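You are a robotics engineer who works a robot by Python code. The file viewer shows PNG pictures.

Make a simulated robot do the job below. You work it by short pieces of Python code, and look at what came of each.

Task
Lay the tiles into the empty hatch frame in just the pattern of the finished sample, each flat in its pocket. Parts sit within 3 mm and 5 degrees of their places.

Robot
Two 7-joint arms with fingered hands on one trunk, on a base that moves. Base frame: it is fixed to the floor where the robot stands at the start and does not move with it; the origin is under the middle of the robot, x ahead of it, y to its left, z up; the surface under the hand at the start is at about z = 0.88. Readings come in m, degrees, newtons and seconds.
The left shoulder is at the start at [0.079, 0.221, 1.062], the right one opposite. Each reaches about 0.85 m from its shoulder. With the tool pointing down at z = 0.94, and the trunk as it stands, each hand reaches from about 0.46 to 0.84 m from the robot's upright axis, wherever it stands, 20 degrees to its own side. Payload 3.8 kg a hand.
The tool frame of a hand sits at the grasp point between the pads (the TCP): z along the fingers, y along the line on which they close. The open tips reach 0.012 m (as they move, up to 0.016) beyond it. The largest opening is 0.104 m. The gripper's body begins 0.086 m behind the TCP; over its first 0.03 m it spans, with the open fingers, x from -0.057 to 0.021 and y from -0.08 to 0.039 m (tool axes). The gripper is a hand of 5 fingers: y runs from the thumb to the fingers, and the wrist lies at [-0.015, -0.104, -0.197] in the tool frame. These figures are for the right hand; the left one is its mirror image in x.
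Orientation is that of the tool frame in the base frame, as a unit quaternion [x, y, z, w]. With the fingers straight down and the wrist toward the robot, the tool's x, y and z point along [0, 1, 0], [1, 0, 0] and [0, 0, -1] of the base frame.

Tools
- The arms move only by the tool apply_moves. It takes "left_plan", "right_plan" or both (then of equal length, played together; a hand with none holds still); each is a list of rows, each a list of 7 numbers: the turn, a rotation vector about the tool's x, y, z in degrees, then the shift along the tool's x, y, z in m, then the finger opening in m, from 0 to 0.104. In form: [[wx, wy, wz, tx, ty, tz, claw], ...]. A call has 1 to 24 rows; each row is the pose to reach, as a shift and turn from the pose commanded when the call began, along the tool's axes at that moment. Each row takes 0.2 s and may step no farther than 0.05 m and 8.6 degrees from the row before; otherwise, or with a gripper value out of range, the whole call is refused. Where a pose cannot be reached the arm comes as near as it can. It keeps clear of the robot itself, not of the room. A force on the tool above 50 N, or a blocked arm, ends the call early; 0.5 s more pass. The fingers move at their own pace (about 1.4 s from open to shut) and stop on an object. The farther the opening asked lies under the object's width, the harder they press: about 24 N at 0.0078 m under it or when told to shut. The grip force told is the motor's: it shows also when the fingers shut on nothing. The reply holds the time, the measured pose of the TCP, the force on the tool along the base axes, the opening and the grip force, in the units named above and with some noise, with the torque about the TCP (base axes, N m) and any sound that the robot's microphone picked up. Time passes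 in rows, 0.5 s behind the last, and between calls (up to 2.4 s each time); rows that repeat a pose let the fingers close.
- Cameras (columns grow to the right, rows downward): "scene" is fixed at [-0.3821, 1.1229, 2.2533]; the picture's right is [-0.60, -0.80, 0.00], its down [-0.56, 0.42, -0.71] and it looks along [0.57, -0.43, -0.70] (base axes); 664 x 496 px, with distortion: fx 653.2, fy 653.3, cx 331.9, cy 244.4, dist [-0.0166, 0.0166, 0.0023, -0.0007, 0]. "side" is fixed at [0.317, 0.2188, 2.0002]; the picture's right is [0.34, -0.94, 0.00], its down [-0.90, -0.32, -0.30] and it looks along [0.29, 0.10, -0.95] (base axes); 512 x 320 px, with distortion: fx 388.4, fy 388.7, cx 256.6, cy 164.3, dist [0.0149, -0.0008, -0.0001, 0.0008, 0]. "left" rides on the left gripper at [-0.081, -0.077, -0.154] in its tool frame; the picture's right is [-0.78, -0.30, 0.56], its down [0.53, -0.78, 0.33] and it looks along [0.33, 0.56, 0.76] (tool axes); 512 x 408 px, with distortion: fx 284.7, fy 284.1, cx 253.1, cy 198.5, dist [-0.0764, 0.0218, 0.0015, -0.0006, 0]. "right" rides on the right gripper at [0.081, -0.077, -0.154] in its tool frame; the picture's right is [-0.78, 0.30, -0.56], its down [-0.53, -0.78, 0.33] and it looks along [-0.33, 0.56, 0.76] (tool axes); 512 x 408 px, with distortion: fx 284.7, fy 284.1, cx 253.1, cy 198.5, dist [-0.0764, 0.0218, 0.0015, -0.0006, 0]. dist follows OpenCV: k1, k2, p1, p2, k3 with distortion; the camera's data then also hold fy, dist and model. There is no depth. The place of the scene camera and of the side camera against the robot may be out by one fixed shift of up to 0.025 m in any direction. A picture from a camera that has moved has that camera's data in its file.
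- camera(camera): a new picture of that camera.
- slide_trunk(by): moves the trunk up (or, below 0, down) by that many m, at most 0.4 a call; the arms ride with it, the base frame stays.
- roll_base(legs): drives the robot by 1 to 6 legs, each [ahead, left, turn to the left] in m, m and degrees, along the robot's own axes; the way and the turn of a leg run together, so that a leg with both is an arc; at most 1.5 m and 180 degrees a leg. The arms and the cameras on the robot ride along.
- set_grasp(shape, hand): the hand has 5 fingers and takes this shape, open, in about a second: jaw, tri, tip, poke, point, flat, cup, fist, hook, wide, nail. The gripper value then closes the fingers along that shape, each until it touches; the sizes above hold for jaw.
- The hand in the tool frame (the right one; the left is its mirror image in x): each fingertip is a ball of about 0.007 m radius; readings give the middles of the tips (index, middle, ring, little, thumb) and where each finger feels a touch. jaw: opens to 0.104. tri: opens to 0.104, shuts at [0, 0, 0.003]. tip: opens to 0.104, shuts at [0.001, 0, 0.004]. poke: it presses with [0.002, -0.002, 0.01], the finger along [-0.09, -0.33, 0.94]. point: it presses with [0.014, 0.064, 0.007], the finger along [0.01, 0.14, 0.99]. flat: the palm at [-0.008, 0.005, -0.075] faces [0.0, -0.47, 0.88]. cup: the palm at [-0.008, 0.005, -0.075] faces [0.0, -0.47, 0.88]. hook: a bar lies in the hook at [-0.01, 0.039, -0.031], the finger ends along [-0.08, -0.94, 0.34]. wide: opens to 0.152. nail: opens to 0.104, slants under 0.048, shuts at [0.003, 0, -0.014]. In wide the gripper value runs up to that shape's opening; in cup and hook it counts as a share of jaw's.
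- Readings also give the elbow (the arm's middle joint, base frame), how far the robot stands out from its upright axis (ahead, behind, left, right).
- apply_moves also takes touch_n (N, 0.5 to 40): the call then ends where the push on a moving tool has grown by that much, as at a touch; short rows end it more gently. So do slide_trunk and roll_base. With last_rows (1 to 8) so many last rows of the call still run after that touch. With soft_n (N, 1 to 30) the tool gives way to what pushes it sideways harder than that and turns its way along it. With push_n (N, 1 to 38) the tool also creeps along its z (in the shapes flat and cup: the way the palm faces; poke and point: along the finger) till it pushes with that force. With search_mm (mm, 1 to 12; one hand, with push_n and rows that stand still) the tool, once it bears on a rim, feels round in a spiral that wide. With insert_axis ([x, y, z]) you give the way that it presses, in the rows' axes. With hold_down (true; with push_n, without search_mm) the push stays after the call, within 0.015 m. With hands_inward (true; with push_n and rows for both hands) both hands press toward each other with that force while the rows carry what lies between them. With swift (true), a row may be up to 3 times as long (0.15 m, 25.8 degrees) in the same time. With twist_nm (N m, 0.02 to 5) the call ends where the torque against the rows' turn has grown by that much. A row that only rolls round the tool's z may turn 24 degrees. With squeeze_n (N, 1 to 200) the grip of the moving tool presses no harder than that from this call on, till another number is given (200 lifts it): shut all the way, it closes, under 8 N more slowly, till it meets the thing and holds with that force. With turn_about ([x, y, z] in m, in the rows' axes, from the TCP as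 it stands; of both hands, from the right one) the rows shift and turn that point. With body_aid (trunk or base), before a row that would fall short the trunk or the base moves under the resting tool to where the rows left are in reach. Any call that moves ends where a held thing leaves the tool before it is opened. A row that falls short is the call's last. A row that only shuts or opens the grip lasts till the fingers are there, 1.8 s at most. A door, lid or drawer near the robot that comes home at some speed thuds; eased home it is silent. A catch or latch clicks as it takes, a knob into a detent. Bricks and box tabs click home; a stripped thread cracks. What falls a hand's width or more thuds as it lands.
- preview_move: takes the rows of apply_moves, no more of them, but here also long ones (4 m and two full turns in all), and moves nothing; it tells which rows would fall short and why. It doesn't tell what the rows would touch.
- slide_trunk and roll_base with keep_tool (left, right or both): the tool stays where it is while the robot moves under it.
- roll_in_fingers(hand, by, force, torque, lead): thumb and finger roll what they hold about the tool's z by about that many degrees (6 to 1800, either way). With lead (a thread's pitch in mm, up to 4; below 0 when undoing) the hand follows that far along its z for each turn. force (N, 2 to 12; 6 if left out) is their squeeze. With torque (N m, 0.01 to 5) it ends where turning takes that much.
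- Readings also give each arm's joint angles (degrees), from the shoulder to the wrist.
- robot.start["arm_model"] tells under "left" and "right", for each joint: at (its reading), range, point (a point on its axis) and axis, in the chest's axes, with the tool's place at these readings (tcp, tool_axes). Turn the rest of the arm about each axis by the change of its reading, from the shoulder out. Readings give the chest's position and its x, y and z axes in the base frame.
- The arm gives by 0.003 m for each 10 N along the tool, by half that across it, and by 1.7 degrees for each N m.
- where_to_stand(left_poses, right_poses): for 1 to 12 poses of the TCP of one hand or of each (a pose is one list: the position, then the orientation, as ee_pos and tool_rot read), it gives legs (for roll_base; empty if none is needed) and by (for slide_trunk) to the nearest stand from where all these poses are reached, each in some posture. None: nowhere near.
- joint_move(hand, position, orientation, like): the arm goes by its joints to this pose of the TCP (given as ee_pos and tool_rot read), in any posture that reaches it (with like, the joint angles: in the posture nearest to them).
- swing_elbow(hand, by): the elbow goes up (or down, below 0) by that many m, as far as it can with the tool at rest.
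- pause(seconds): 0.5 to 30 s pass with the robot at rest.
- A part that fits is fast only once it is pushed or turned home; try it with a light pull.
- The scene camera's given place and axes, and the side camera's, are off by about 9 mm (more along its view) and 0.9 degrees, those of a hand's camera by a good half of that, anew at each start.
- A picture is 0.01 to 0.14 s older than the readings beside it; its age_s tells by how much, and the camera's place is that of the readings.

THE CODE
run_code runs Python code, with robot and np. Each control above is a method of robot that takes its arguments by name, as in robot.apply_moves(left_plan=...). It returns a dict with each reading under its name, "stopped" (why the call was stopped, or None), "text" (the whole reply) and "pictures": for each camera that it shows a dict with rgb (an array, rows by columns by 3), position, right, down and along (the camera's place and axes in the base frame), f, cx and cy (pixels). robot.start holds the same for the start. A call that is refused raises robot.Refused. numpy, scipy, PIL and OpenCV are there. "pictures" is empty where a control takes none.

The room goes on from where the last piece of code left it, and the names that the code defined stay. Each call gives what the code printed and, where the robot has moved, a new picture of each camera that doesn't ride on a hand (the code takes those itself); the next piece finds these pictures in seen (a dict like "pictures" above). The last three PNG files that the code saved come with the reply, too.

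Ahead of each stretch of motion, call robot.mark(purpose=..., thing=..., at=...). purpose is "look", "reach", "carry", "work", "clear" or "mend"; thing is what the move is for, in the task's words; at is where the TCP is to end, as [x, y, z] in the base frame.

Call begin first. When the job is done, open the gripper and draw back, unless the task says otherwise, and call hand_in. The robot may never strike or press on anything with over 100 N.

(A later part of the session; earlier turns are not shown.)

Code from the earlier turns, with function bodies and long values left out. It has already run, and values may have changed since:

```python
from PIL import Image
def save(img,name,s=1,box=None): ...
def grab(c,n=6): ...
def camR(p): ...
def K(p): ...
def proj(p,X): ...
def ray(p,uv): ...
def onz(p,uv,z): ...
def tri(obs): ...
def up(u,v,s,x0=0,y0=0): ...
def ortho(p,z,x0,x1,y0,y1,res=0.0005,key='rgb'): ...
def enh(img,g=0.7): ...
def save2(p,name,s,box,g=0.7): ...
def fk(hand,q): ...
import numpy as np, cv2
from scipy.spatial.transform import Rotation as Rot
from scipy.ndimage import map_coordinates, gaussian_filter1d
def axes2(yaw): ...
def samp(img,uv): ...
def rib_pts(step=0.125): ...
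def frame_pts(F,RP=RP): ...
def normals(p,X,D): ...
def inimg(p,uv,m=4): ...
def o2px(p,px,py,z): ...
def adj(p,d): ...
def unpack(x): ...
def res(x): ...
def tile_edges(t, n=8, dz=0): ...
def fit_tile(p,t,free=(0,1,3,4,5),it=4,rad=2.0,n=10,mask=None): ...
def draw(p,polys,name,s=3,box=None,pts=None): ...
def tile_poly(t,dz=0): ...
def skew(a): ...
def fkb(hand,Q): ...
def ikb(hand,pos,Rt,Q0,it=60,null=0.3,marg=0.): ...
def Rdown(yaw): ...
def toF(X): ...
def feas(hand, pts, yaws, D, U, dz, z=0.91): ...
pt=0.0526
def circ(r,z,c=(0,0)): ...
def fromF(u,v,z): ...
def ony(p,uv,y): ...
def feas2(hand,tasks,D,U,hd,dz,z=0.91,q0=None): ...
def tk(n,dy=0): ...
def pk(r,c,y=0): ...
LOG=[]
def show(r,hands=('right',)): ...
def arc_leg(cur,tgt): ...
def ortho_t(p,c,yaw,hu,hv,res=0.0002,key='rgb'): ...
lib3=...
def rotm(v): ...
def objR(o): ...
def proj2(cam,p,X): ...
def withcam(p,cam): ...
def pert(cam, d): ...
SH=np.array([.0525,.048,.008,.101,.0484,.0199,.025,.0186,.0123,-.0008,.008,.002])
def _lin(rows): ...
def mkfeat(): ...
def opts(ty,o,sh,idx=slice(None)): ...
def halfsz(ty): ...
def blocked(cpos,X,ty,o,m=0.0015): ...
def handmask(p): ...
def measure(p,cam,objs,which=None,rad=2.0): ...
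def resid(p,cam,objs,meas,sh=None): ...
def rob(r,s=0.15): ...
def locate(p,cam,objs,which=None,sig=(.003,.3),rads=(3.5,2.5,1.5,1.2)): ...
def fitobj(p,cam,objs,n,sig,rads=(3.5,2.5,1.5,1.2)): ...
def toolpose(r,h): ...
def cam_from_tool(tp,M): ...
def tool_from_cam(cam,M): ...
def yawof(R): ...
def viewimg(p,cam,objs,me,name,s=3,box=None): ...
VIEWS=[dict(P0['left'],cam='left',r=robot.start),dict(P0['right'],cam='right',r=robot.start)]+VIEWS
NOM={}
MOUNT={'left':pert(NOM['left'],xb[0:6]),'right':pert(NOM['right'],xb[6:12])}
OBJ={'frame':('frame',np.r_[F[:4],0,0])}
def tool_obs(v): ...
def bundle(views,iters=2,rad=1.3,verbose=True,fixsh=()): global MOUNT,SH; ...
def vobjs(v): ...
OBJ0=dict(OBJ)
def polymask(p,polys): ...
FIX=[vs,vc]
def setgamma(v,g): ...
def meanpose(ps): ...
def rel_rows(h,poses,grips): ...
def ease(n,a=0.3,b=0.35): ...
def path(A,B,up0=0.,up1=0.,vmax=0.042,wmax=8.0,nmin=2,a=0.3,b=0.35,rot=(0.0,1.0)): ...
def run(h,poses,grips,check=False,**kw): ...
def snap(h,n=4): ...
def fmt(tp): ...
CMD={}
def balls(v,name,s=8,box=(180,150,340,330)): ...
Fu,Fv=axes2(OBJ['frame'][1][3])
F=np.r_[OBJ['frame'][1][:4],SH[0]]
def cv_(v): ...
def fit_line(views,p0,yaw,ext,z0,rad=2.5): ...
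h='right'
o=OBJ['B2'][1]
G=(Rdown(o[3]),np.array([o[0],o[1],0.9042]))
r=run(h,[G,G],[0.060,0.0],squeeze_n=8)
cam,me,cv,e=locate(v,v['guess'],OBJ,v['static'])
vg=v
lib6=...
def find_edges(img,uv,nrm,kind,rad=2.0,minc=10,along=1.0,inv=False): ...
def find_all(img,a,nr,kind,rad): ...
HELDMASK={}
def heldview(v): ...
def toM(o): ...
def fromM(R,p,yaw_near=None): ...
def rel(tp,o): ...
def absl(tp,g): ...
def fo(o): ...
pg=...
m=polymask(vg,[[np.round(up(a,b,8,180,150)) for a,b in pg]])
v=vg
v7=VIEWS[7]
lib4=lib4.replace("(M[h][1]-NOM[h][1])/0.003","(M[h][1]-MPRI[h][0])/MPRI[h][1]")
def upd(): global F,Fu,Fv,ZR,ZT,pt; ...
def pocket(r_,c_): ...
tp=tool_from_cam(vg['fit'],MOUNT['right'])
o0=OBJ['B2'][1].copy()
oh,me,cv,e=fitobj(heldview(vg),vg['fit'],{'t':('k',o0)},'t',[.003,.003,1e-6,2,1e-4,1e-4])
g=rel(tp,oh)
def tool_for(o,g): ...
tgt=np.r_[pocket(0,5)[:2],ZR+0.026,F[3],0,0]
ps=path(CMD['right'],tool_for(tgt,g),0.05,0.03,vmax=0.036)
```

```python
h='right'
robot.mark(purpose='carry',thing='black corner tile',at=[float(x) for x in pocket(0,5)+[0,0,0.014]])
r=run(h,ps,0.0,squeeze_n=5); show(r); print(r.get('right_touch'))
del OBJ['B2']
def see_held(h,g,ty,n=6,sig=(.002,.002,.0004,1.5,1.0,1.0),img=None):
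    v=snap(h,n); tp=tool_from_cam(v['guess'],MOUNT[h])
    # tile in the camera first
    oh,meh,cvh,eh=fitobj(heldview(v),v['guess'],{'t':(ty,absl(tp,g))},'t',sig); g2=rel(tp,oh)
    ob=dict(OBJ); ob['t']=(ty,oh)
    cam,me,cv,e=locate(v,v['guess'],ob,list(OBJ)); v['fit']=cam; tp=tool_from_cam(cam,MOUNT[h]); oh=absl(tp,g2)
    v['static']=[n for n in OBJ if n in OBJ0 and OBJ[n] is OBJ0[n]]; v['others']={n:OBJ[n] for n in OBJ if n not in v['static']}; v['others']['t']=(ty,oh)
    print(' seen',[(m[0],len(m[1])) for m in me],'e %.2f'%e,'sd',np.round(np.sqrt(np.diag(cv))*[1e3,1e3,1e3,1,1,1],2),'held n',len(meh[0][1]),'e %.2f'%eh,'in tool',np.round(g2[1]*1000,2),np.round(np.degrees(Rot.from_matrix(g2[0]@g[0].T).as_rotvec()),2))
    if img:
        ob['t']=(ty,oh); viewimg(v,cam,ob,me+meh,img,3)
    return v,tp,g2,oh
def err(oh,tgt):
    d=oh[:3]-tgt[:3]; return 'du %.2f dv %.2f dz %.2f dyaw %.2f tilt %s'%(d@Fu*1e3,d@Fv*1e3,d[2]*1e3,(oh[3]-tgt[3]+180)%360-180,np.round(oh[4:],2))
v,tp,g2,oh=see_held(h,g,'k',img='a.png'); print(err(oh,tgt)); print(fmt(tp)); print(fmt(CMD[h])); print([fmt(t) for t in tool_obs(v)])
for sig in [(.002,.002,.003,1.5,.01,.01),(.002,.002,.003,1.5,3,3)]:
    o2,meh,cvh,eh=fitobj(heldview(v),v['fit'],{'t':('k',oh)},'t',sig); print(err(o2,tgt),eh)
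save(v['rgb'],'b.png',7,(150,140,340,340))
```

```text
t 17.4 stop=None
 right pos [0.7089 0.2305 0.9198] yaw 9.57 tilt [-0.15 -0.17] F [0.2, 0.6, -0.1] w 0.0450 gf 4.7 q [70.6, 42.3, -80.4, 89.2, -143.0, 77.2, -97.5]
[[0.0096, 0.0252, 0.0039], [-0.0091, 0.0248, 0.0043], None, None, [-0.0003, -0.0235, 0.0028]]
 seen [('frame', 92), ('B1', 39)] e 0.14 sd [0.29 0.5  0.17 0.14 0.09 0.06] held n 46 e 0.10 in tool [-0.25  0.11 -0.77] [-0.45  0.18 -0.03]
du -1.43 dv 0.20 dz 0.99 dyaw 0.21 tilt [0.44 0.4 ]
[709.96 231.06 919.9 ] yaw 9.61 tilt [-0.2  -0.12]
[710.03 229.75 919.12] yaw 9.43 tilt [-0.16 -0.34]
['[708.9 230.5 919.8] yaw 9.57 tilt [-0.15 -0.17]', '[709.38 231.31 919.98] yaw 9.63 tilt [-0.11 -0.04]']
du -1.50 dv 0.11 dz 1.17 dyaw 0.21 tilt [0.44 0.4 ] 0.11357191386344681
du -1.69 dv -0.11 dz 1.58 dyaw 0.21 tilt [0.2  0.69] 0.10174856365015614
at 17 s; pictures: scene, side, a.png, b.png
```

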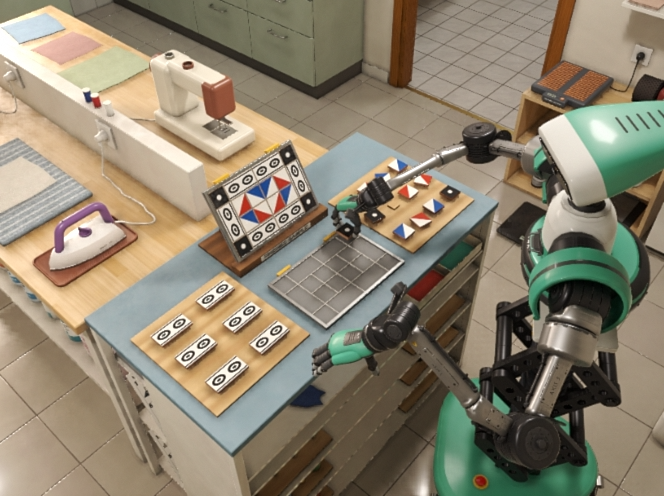

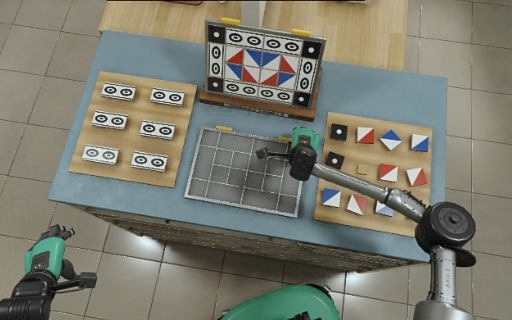

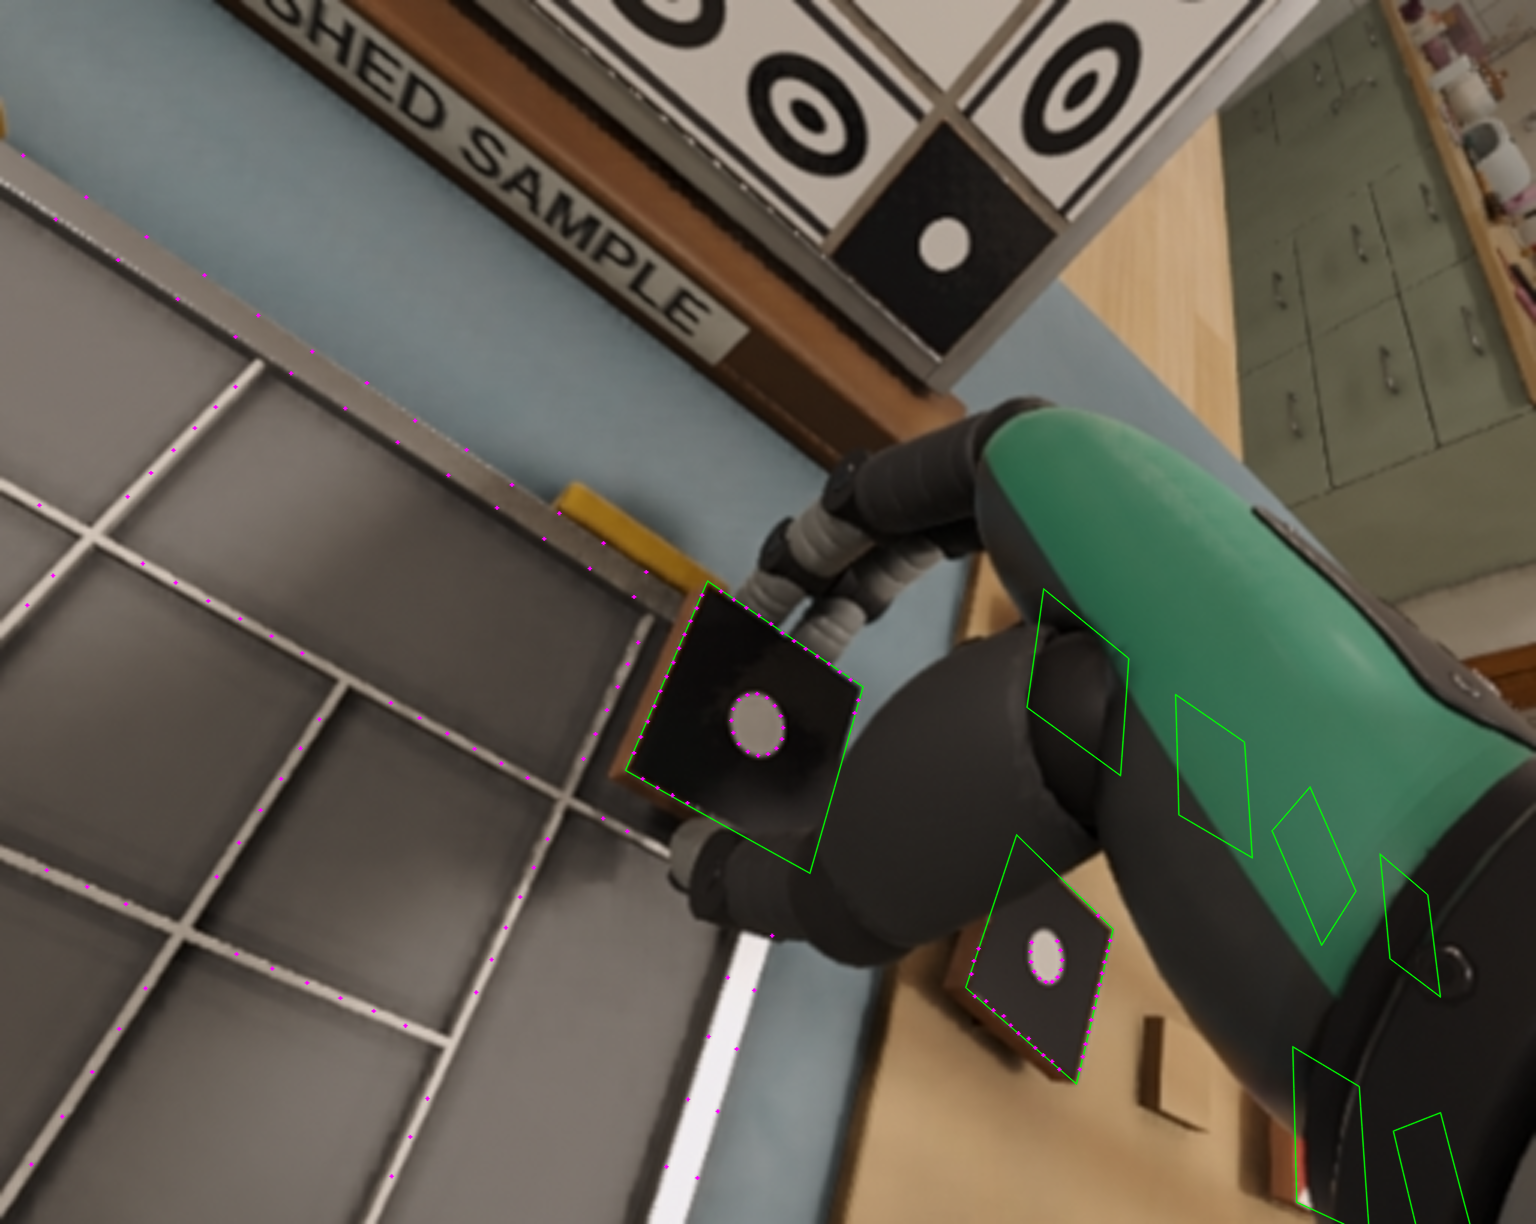

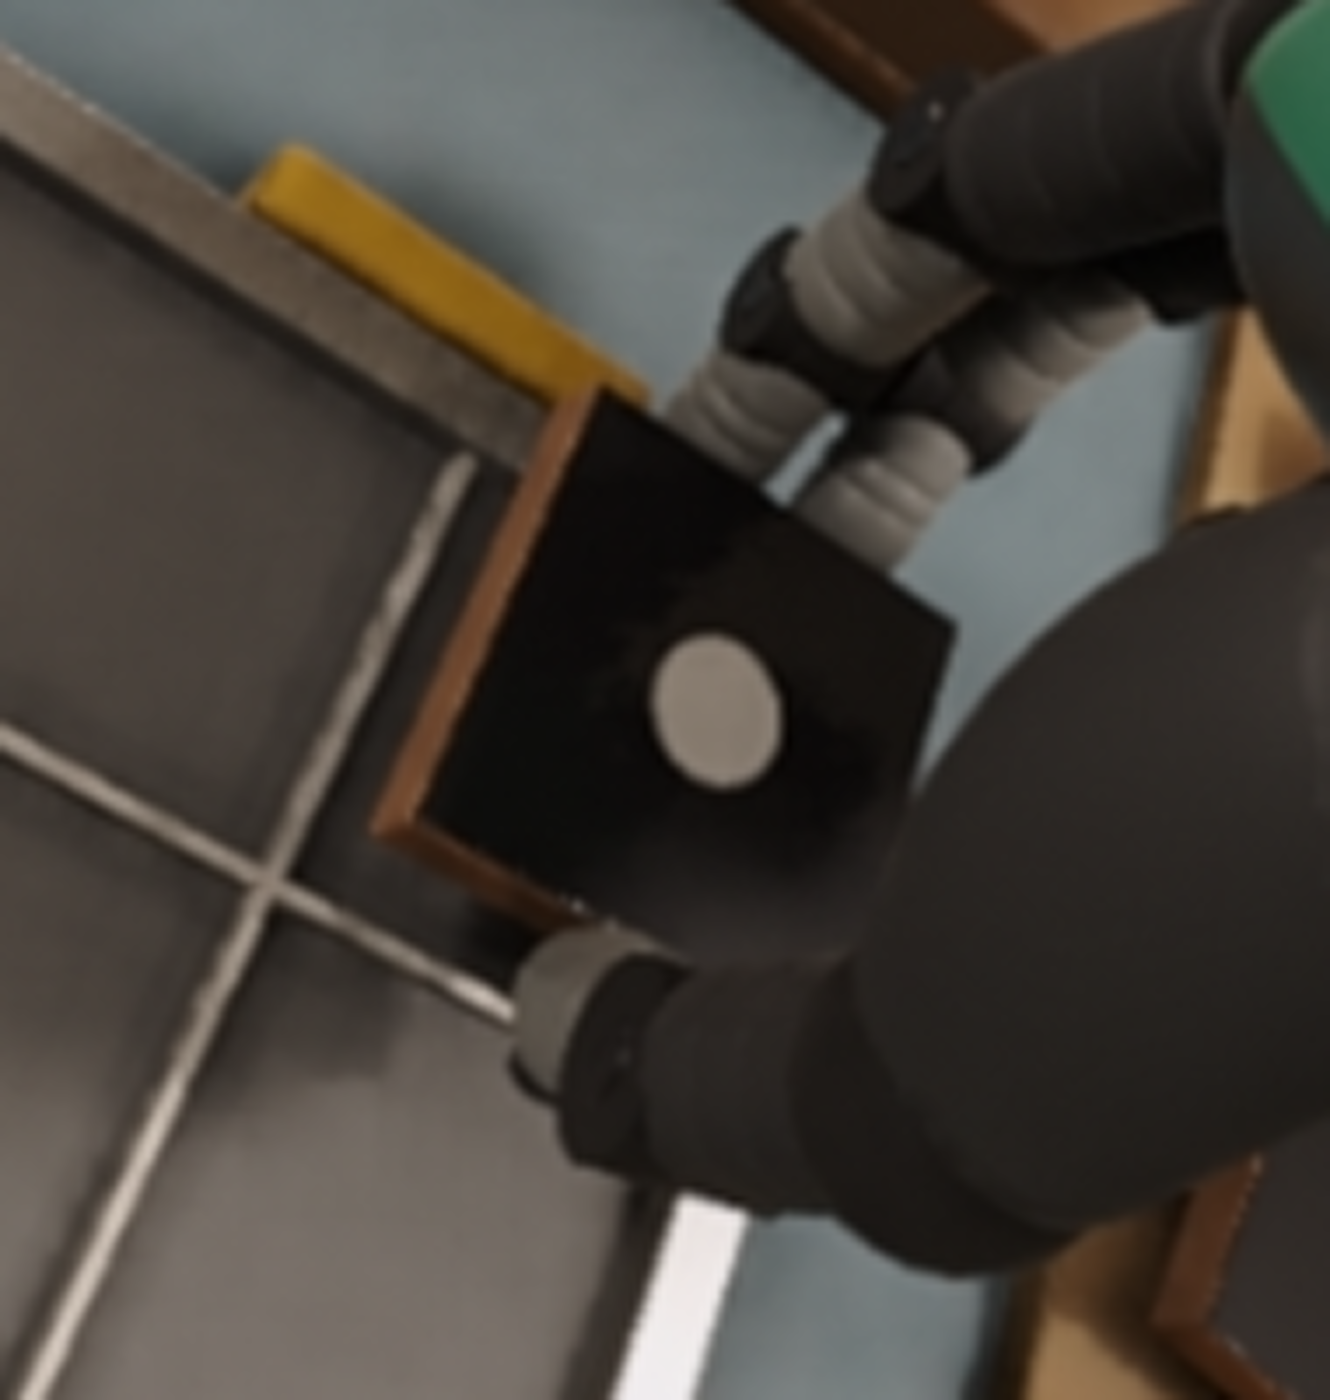

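```python
vh=v; p=withcam(v,v['fit'])
def prof(P_,dirs,ts,span):
    return np.array([samp(v['raw'],proj(p,np.array([P_+dirs*t+span[0]*s for s in np.linspace(-span[1],span[1],11)]))).mean(0) for t in ts])
ez=np.array([0,0,1.])
ts=np.arange(-0.007,0.0071,0.0005)
for nm,P_,d,sp in [('rib v=+1,u=0.5',F[:3]+pt*(Fv+0.5*Fu),Fv,Fu),('rib v=0,u=.5',F[:3]+pt*(0.5*Fu),Fv,Fu),('rib u=2,v=.5',F[:3]+pt*(0.5*Fv+2*Fu),Fu,Fv),('rib u=0,v=1.5',F[:3]+pt*(1.5*Fv),Fu,Fv)]:
    d0=P_-p['position']; print(nm,'slope',round((d0@d)/-d0[2],2)); print(prof(P_,d,ts,(sp,0.012)).mean(1).round(0))
P_=F[:3]+pt*(2*Fv+1.6*Fu)+ez*0.0015; d0=P_-p['position']; print('rim/hinge slope',(d0@Fv)/-d0[2]); ts2=np.arange(-0.010,0.028,0.001)
print(np.c_[ts2*1000,prof(P_,Fv,ts2,(Fu,0.006))].round(0).T)
Image.fromarray(enh(ortho_t(p,F[:3]+pt*(1.7*Fv+1.5*Fu)+ez*.0015,F[3],0.07,0.05,0.0001))).save('a.png')
Image.fromarray(enh(ortho_t(cv_(VIEWS[5]),F[:3]+pt*(1.7*Fv-1.5*Fu)+ez*.0015,F[3],0.07,0.05,0.0001))).save('b.png')
```

```text
rib v=+1,u=0.5 slope 0.31
[ 85.  84.  81.  78.  76.  74.  73.  72.  71.  67.  52.  50.  98. 150. 168. 154. 113.  82.  78.  82.  83.  84.  85.  86.  88.  90.  92.  93.  94.]
rib v=0,u=.5 slope 0.02
[ 68.  68.  67.  66.  69.  72.  71.  73.  71.  71.  70.  70.  95. 122. 124. 113.  71.  55.  59.  59.  60.  61.  65.  68.  69.  70.  70.  71.  70.]
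rib u=2,v=.5 slope 0.29
[ 88.  87.  84.  82.  81.  79.  75.  69.  62.  61.  68.  88. 123. 161. 175. 156. 111.  75.  68.  73.  78.  81.  83.  86.  88.  91.  94.  96.  98.]
rib u=0,v=1.5 slope -0.28
[115. 115. 115. 115. 114. 113. 112. 108. 105. 101.  94.  90. 126. 178. 196. 183. 146. 112.  87.  70.  71.  74.  78.  86.  94. 100. 105. 108. 109.]
rim/hinge slope 0.6004261885697905
[[-10.  -9.  -8.  -7.  -6.  -5.  -4.  -3.  -2.  -1.  -0.   1.   2.   3.   4.   5.   6.   7.   8.   9.  10.  11.  12.  13.  14.  15.  16.  17.  18.
   19.  20.  21.  22.  23.  24.  25.  26.  27.]
 [ 66.  65.  61.  57.  53.  51.  45.  33.  33.  50.  83.  91.  89.  87.  84.  82.  81.  82.  70.  72. 107. 132. 144. 147. 147. 147. 145. 143. 140.
  115.  88.  83.  85.  90.  94.  98. 103. 106.]
 [ 60.  58.  55.  51.  48.  46.  40.  29.  29.  43.  73.  79.  76.  74.  72.  70.  69.  69.  52.  45.  72.  93. 102. 104. 104. 104. 103. 103. 107.
   97.  85.  87.  91.  96. 100. 104. 108. 111.]
 [ 54.  52.  50.  46.  44.  42.  36.  25.  24.  36.  62.  66.  63.  61.  59.  58.  56.  56.  32.  11.  20.  26.  27.  24.  23.  23.  23.  29.  51.
   66.  74.  84.  90.  95.  99. 103. 107. 110.]]
at 17 s; pictures: a.png, b.png
```

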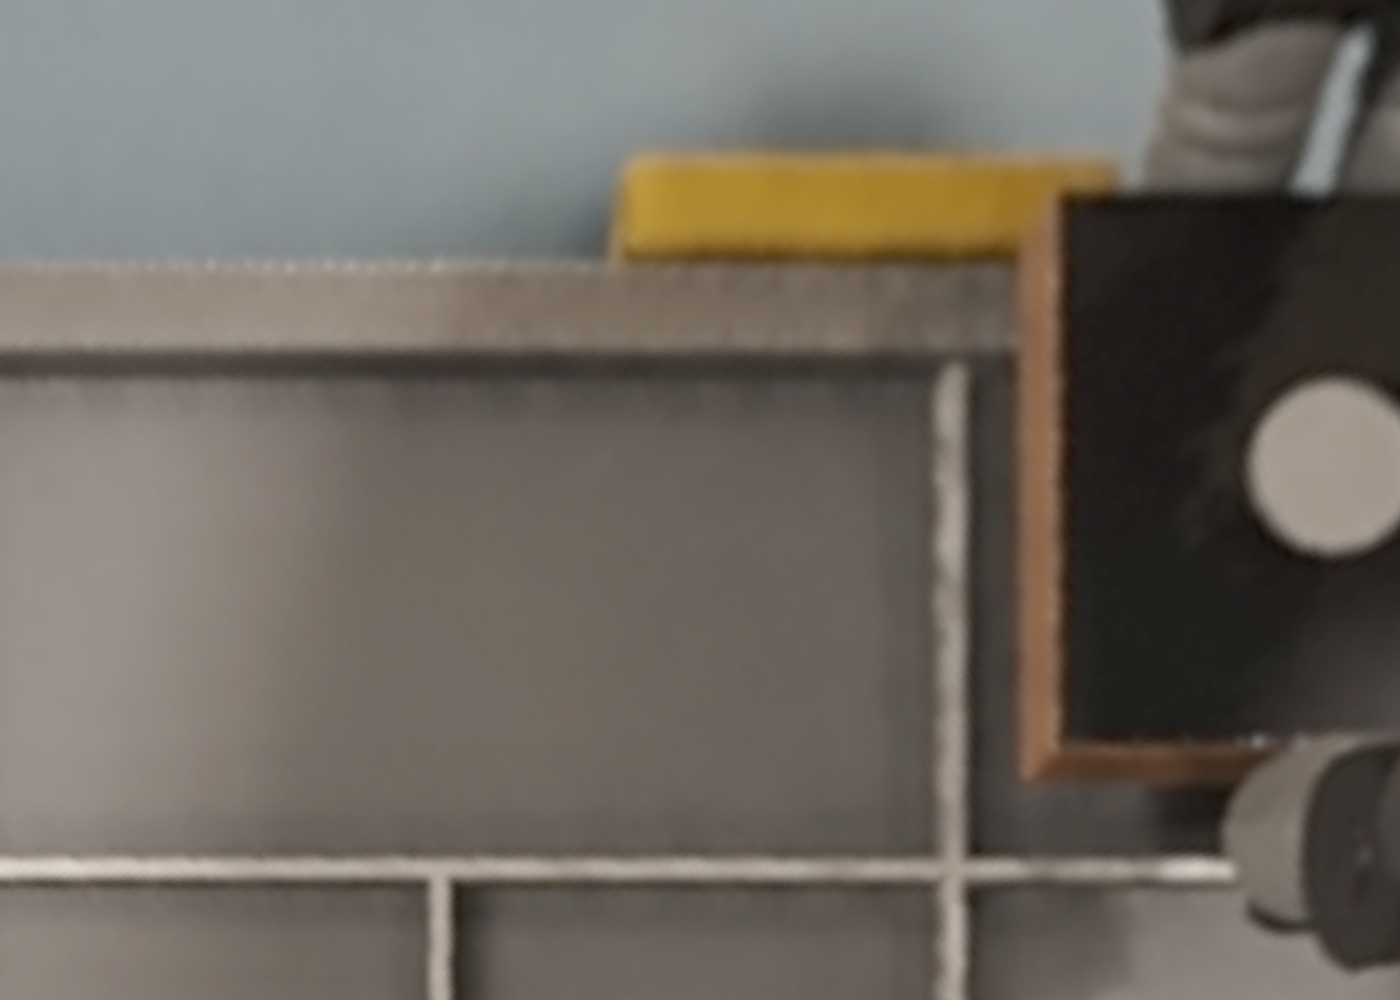

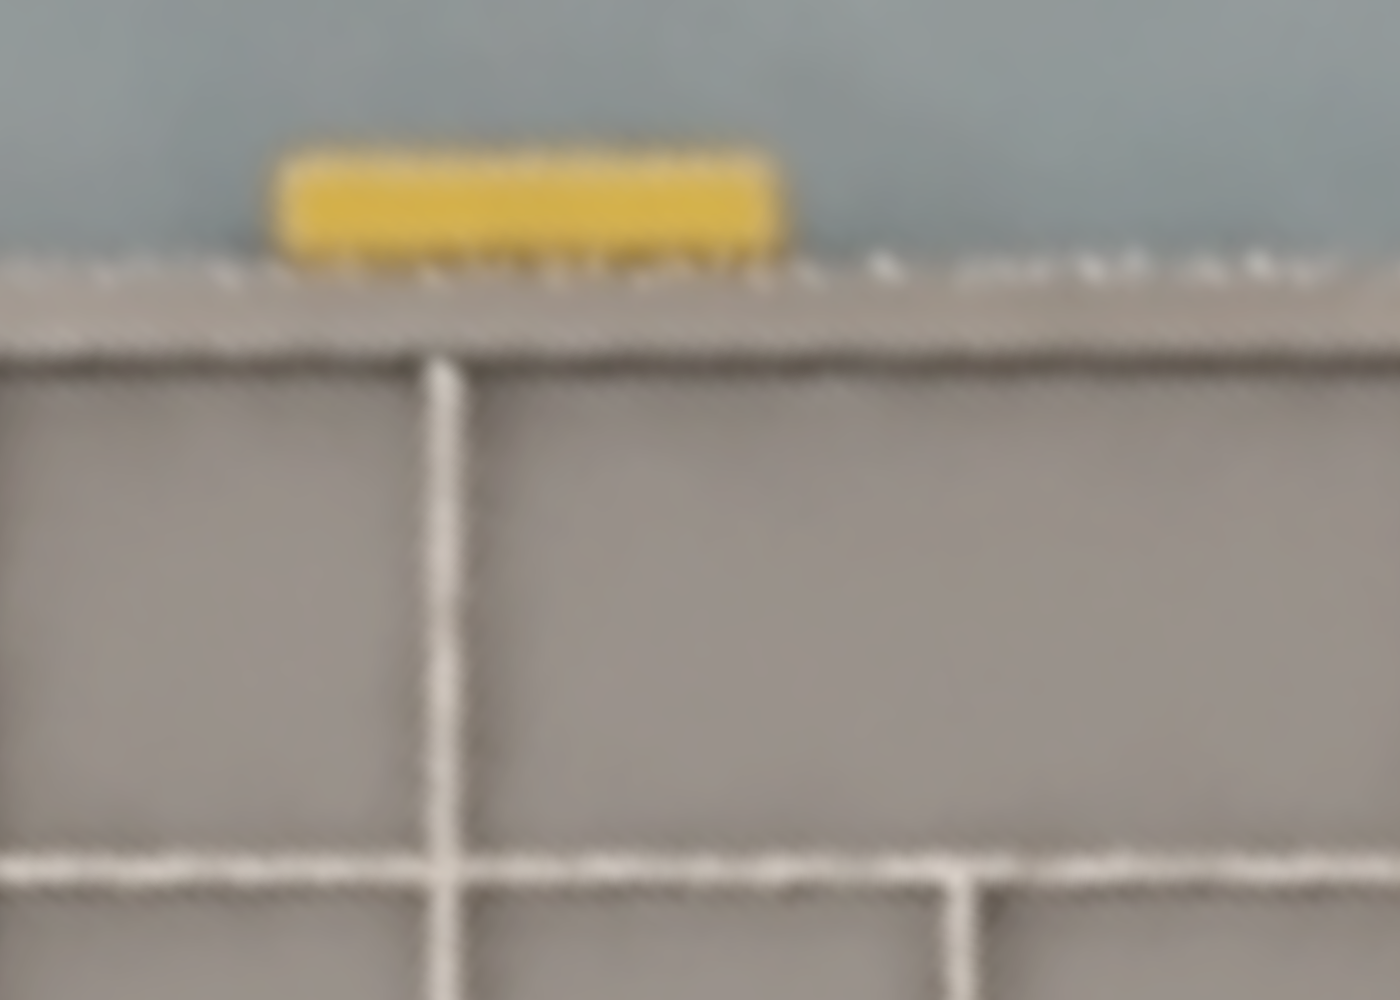

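```python
RP=rib_pts(0.0625); FE=mkfeat()
lib6=lib6.replace("along=1.0,inv=False)","along=1.0,inv=False,sg=0.7)").replace("gaussian_filter1d(q,0.7/st,axis=1,order=2,mode='nearest',truncate=6)/st**2","gaussian_filter1d(q,sg/st,axis=1,order=2,mode='nearest',truncate=6)/st**2*sg/0.7").replace("s=np.arange(-rad-2.5,rad+2.5+1e-6,st)","s=np.arange(-rad-4,rad+4+1e-6,st)").replace("HELDMASK={}\n","")
lib6+=r'''
def find_all(img,a,nr,kind,rad,scale=None):
    off=np.zeros(len(a));w=np.zeros(len(a)); wide=scale>1.15
    for k,sel,sg in (('step',(kind!=1)&(kind!=2),.7),('ridge',(kind==1)&~wide,.7),('dark',(kind==2)&~wide,.7),('ridge',(kind==1)&wide,1.15),('dark',(kind==2)&wide,1.15)):
        if sel.any(): off[sel],w[sel]=find_edges(img,a[sel],nr[sel],'step' if k=='step' else 'ridge',rad=rad,minc=5,inv=k=='dark',sg=sg)
    return off,w
'''
exec(lib6)
src=lib3[lib3.index('def measure('):lib3.index('def resid(')].replace("kind[idx],rad)","kind[idx],rad,scale[idx])"); exec(src)
v,tp,g2,oh=see_held(h,g,'k',sig=(.002,.002,.0004,1.5,.5,.5)); print(err(oh,tgt))
VIEWS.append(v)
CMD[h]=tp
tgt=np.r_[pocket(0,5)[:2],ZR+0.0157,F[3],0,0]
ps=path(tp,tool_for(tgt,g2),nmin=3)
r=run(h,ps,0.0); show(r); print(r.get('right_touch'))
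v,tp,g3,oh=see_held(h,g2,'k',sig=(.002,.002,.0004,1.5,.5,.5)); print(err(oh,tgt)); print(fmt(tp)); print(fmt(CMD[h]))
save(v['rgb'],'b.png',7,(150,140,340,340))
```

```text
seen [('frame', 149), ('B1', 39)] e 0.12 sd [0.23 0.42 0.14 0.12 0.07 0.06] held n 46 e 0.11 in tool [-0.24  0.11 -0.81] [-0.31  0.11 -0.01]
du -1.41 dv 0.20 dz 1.10 dyaw 0.21 tilt [0.4  0.36]
t 18.2 stop=None
 right pos [0.709  0.2255 0.9067] yaw 9.08 tilt [-0.46 -0.36] F [0.7, -0.6, -1.3] w 0.0450 gf 5.3 q [69.8, 42.0, -80.9, 88.4, -143.4, 76.6, -97.0]
[[0.0085, 0.0256, 0.0035], [-0.0102, 0.0253, 0.0041], None, None, [0.0002, -0.024, 0.0031]]
 seen [('frame', 142), ('B1', 32)] e 0.12 sd [0.22 0.39 0.12 0.11 0.08 0.05] held n 46 e 0.14 in tool [-0.22  0.05 -0.87] [0.01 0.13 0.03]
du 1.71 dv -0.24 dz -0.08 dyaw -0.37 tilt [-0.01  0.16]
[710.11 227.87 908.43] yaw 9.08 tilt [-0.45 -0.46]
[710.   229.61 908.57] yaw 9.42 tilt [-0.45 -0.5 ]
at 18 s; pictures: scene, side, b.png
```

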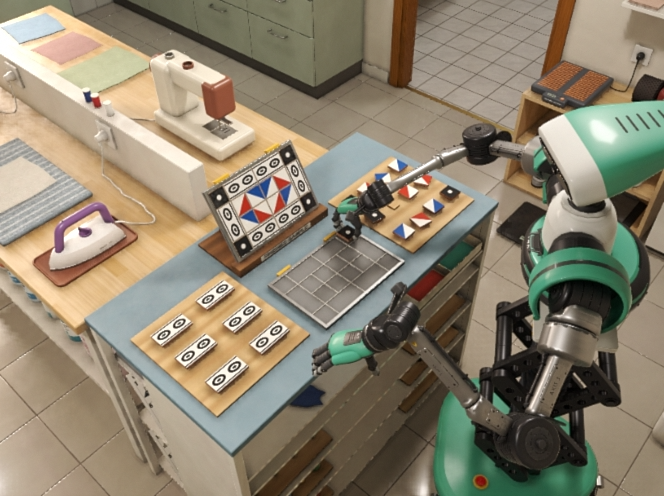

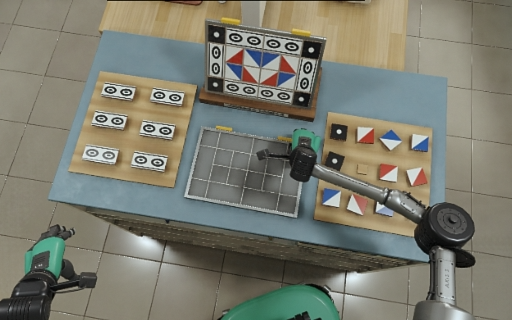

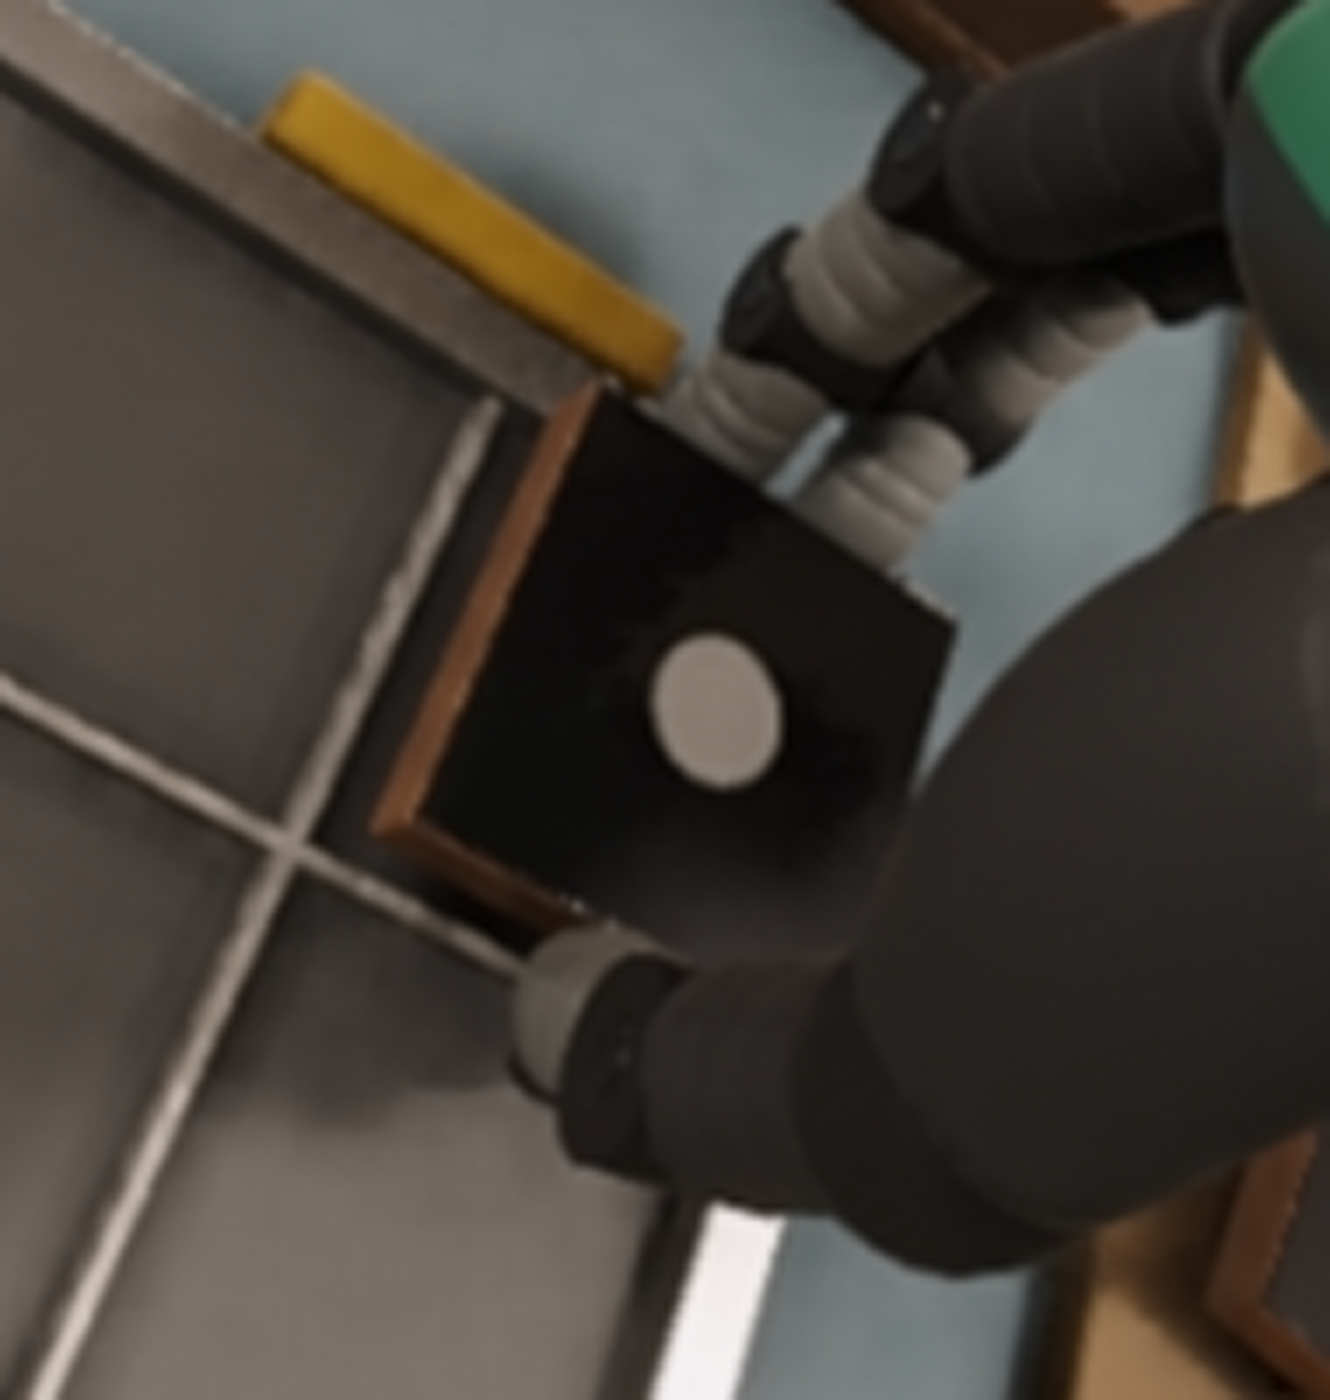

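```python
v,tp,g3,oh=see_held(h,g2,'k',sig=(.002,.002,.0004,1.5,.5,.5)); print(err(oh,tgt)); print(fmt(tp))
for rr in LOG[-4:]:
    p_,R_,_,_=fk(h,rr[h+'_joint angles']); cR_=np.array(LOG[-1]['chest axes']).T; print(fmt((cR_@R_,np.array(LOG[-1]['chest position'])+cR_@p_)), rr[h+'_joint angles'])
```

```text
seen [('frame', 142), ('B1', 32)] e 0.12 sd [0.22 0.39 0.12 0.11 0.08 0.05] held n 46 e 0.14 in tool [-0.22  0.05 -0.87] [0.01 0.13 0.04]
du 1.71 dv -0.24 dz -0.08 dyaw -0.37 tilt [-0.    0.16]
[710.11 227.86 908.43] yaw 9.08 tilt [-0.45 -0.46]
[738.06  23.03 900.07] yaw 7.48 tilt [0.07 0.18] [64.0, 78.0, -82.9, 109.5, -141.9, 60.8, -98.6]
[737.82  22.18 904.8 ] yaw 6.98 tilt [-0.27 -0.34] [64.5, 78.0, -82.5, 109.7, -140.9, 62.2, -99.2]
[709.32 230.29 919.84] yaw 9.52 tilt [-0.23 -0.11] [70.6, 42.3, -80.4, 89.2, -143.0, 77.2, -97.5]
[708.64 227.86 908.45] yaw 9.18 tilt [-0.55 -0.49] [69.8, 42.0, -80.9, 88.4, -143.4, 76.6, -97.0]
at 18 s; pictures: none, as the robot has not moved
```

```python
CMD[h]=tp
tgt=np.r_[pocket(0,5)[:2],ZR+0.0147,F[3],0,0]
tgt2=tgt.copy(); tgt2[:3]+=Fu*0.0002
ps=path(tp,tool_for(tgt2,g3),nmin=2)
r=run(h,ps,0.0); show(r); print(r.get('right_touch'))
v,tp,g3,oh=see_held(h,g2,'k',sig=(.002,.002,.0004,1.5,.5,.5)); print(err(oh,tgt)); print(fmt(tp)); print(fmt(CMD[h]))
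```

```text
t 18.7 stop=None
 right pos [0.7091 0.2292 0.9072] yaw 9.65 tilt [-0.43 -0.69] F [-0.3, 0.4, -0.5] w 0.0450 gf 5.2 q [69.8, 41.8, -80.9, 88.1, -143.4, 76.3, -97.4]
[[0.0091, 0.0255, 0.0038], [-0.0084, 0.025, 0.0043], None, None, [-0.0008, -0.0242, 0.003]]
 seen [('frame', 141), ('B1', 35)] e 0.12 sd [0.22 0.38 0.12 0.11 0.07 0.05] held n 46 e 0.15 in tool [-0.22  0.08 -0.86] [-0.08  0.18 -0.05]
du 0.42 dv -0.10 dz 0.25 dyaw 0.17 tilt [0.09 0.15]
[710.   229.16 907.78] yaw 9.55 tilt [-0.43 -0.54]
[710.1  229.39 907.51] yaw 9.45 tilt [-0.42 -0.62]
at 19 s; pictures: scene, side
```

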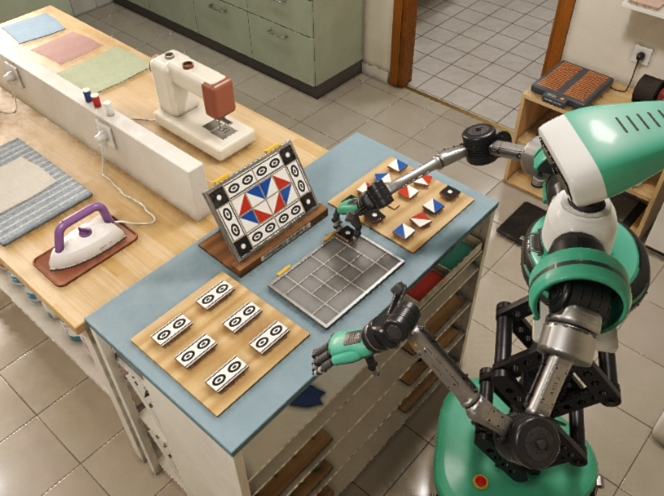

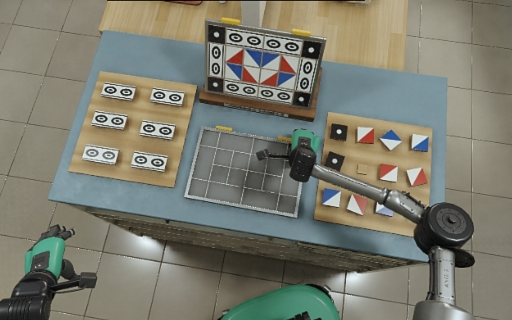

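```python
robot.mark(purpose='clear',thing='black corner tile',at=[float(x) for x in CMD[h][1]])
r=run(h,[CMD[h]],0.058); show(r); print(r['text'][-300:])
def see_placed(h,name,ty,nom,n=6,img=None):
    v=snap(h,n); ob=dict(OBJ); ob[name]=(ty,nom)
    cam,me,cv,e=locate(v,v['guess'],ob,[k for k in OBJ if k!=name]); v['fit']=cam
    res=[]
    for sig in [(.002,.002,.002,1.5,3,3),(.002,.002,1e-6,1.5,1e-4,1e-4)]:
        o2,meh,cvh,eh=fitobj(heldview(v),cam,ob,name,sig); print(' placed',err(o2,nom),'n',len(meh[0][1]),'e %.2f'%eh); res.append(o2)
    if img:
        ob[name]=(ty,res[0]); viewimg(v,cam,{name:ob[name]},me+meh,img,7,(150,140,340,340) if h=='right' else (166,140,356,340))
    return v,res
nom=np.r_[pocket(0,5)[:2],ZR+0.006,F[3],0,0]
v,res=see_placed(h,'p05','k',nom,img='a.png'); print(fmt(tool_from_cam(v['fit'],MOUNT[h])))
```

```text
t 20.2 stop=None
 right pos [0.7073 0.2299 0.909 ] yaw 9.73 tilt [-0.44 -0.53] F [-4.0, -0.8, 1.9] w 0.0569 gf 0.0 q [69.8, 41.8, -81.0, 88.3, -143.4, 76.2, -97.3]
out the tool's z of: [80.0, -50.0]
trunk travel left (down, up): [-0.318, 0.139]
robot x, y, heading: [0.1168, 0.0231, 39.7]
stands out: [0.645, 0.363, 0.549, 0.465]
chest position: [0.1045, 0.0161, 1.2459]
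chest axes: [[0.7702, 0.6356, -0.0518], [-0.6365, 0.7713, -0.0004], [0.0397, 0.0333, 0.9987]]
 placed du 0.65 dv -0.78 dz -0.79 dyaw 0.25 tilt [-0.08  0.36] n 51 e 0.14
 placed du 0.33 dv -1.26 dz -0.00 dyaw 0.31 tilt [-0.  0.] n 51 e 0.17
[707.92 229.86 908.17] yaw 9.72 tilt [-0.45 -0.43]
at 20 s; pictures: scene, side, a.png
```

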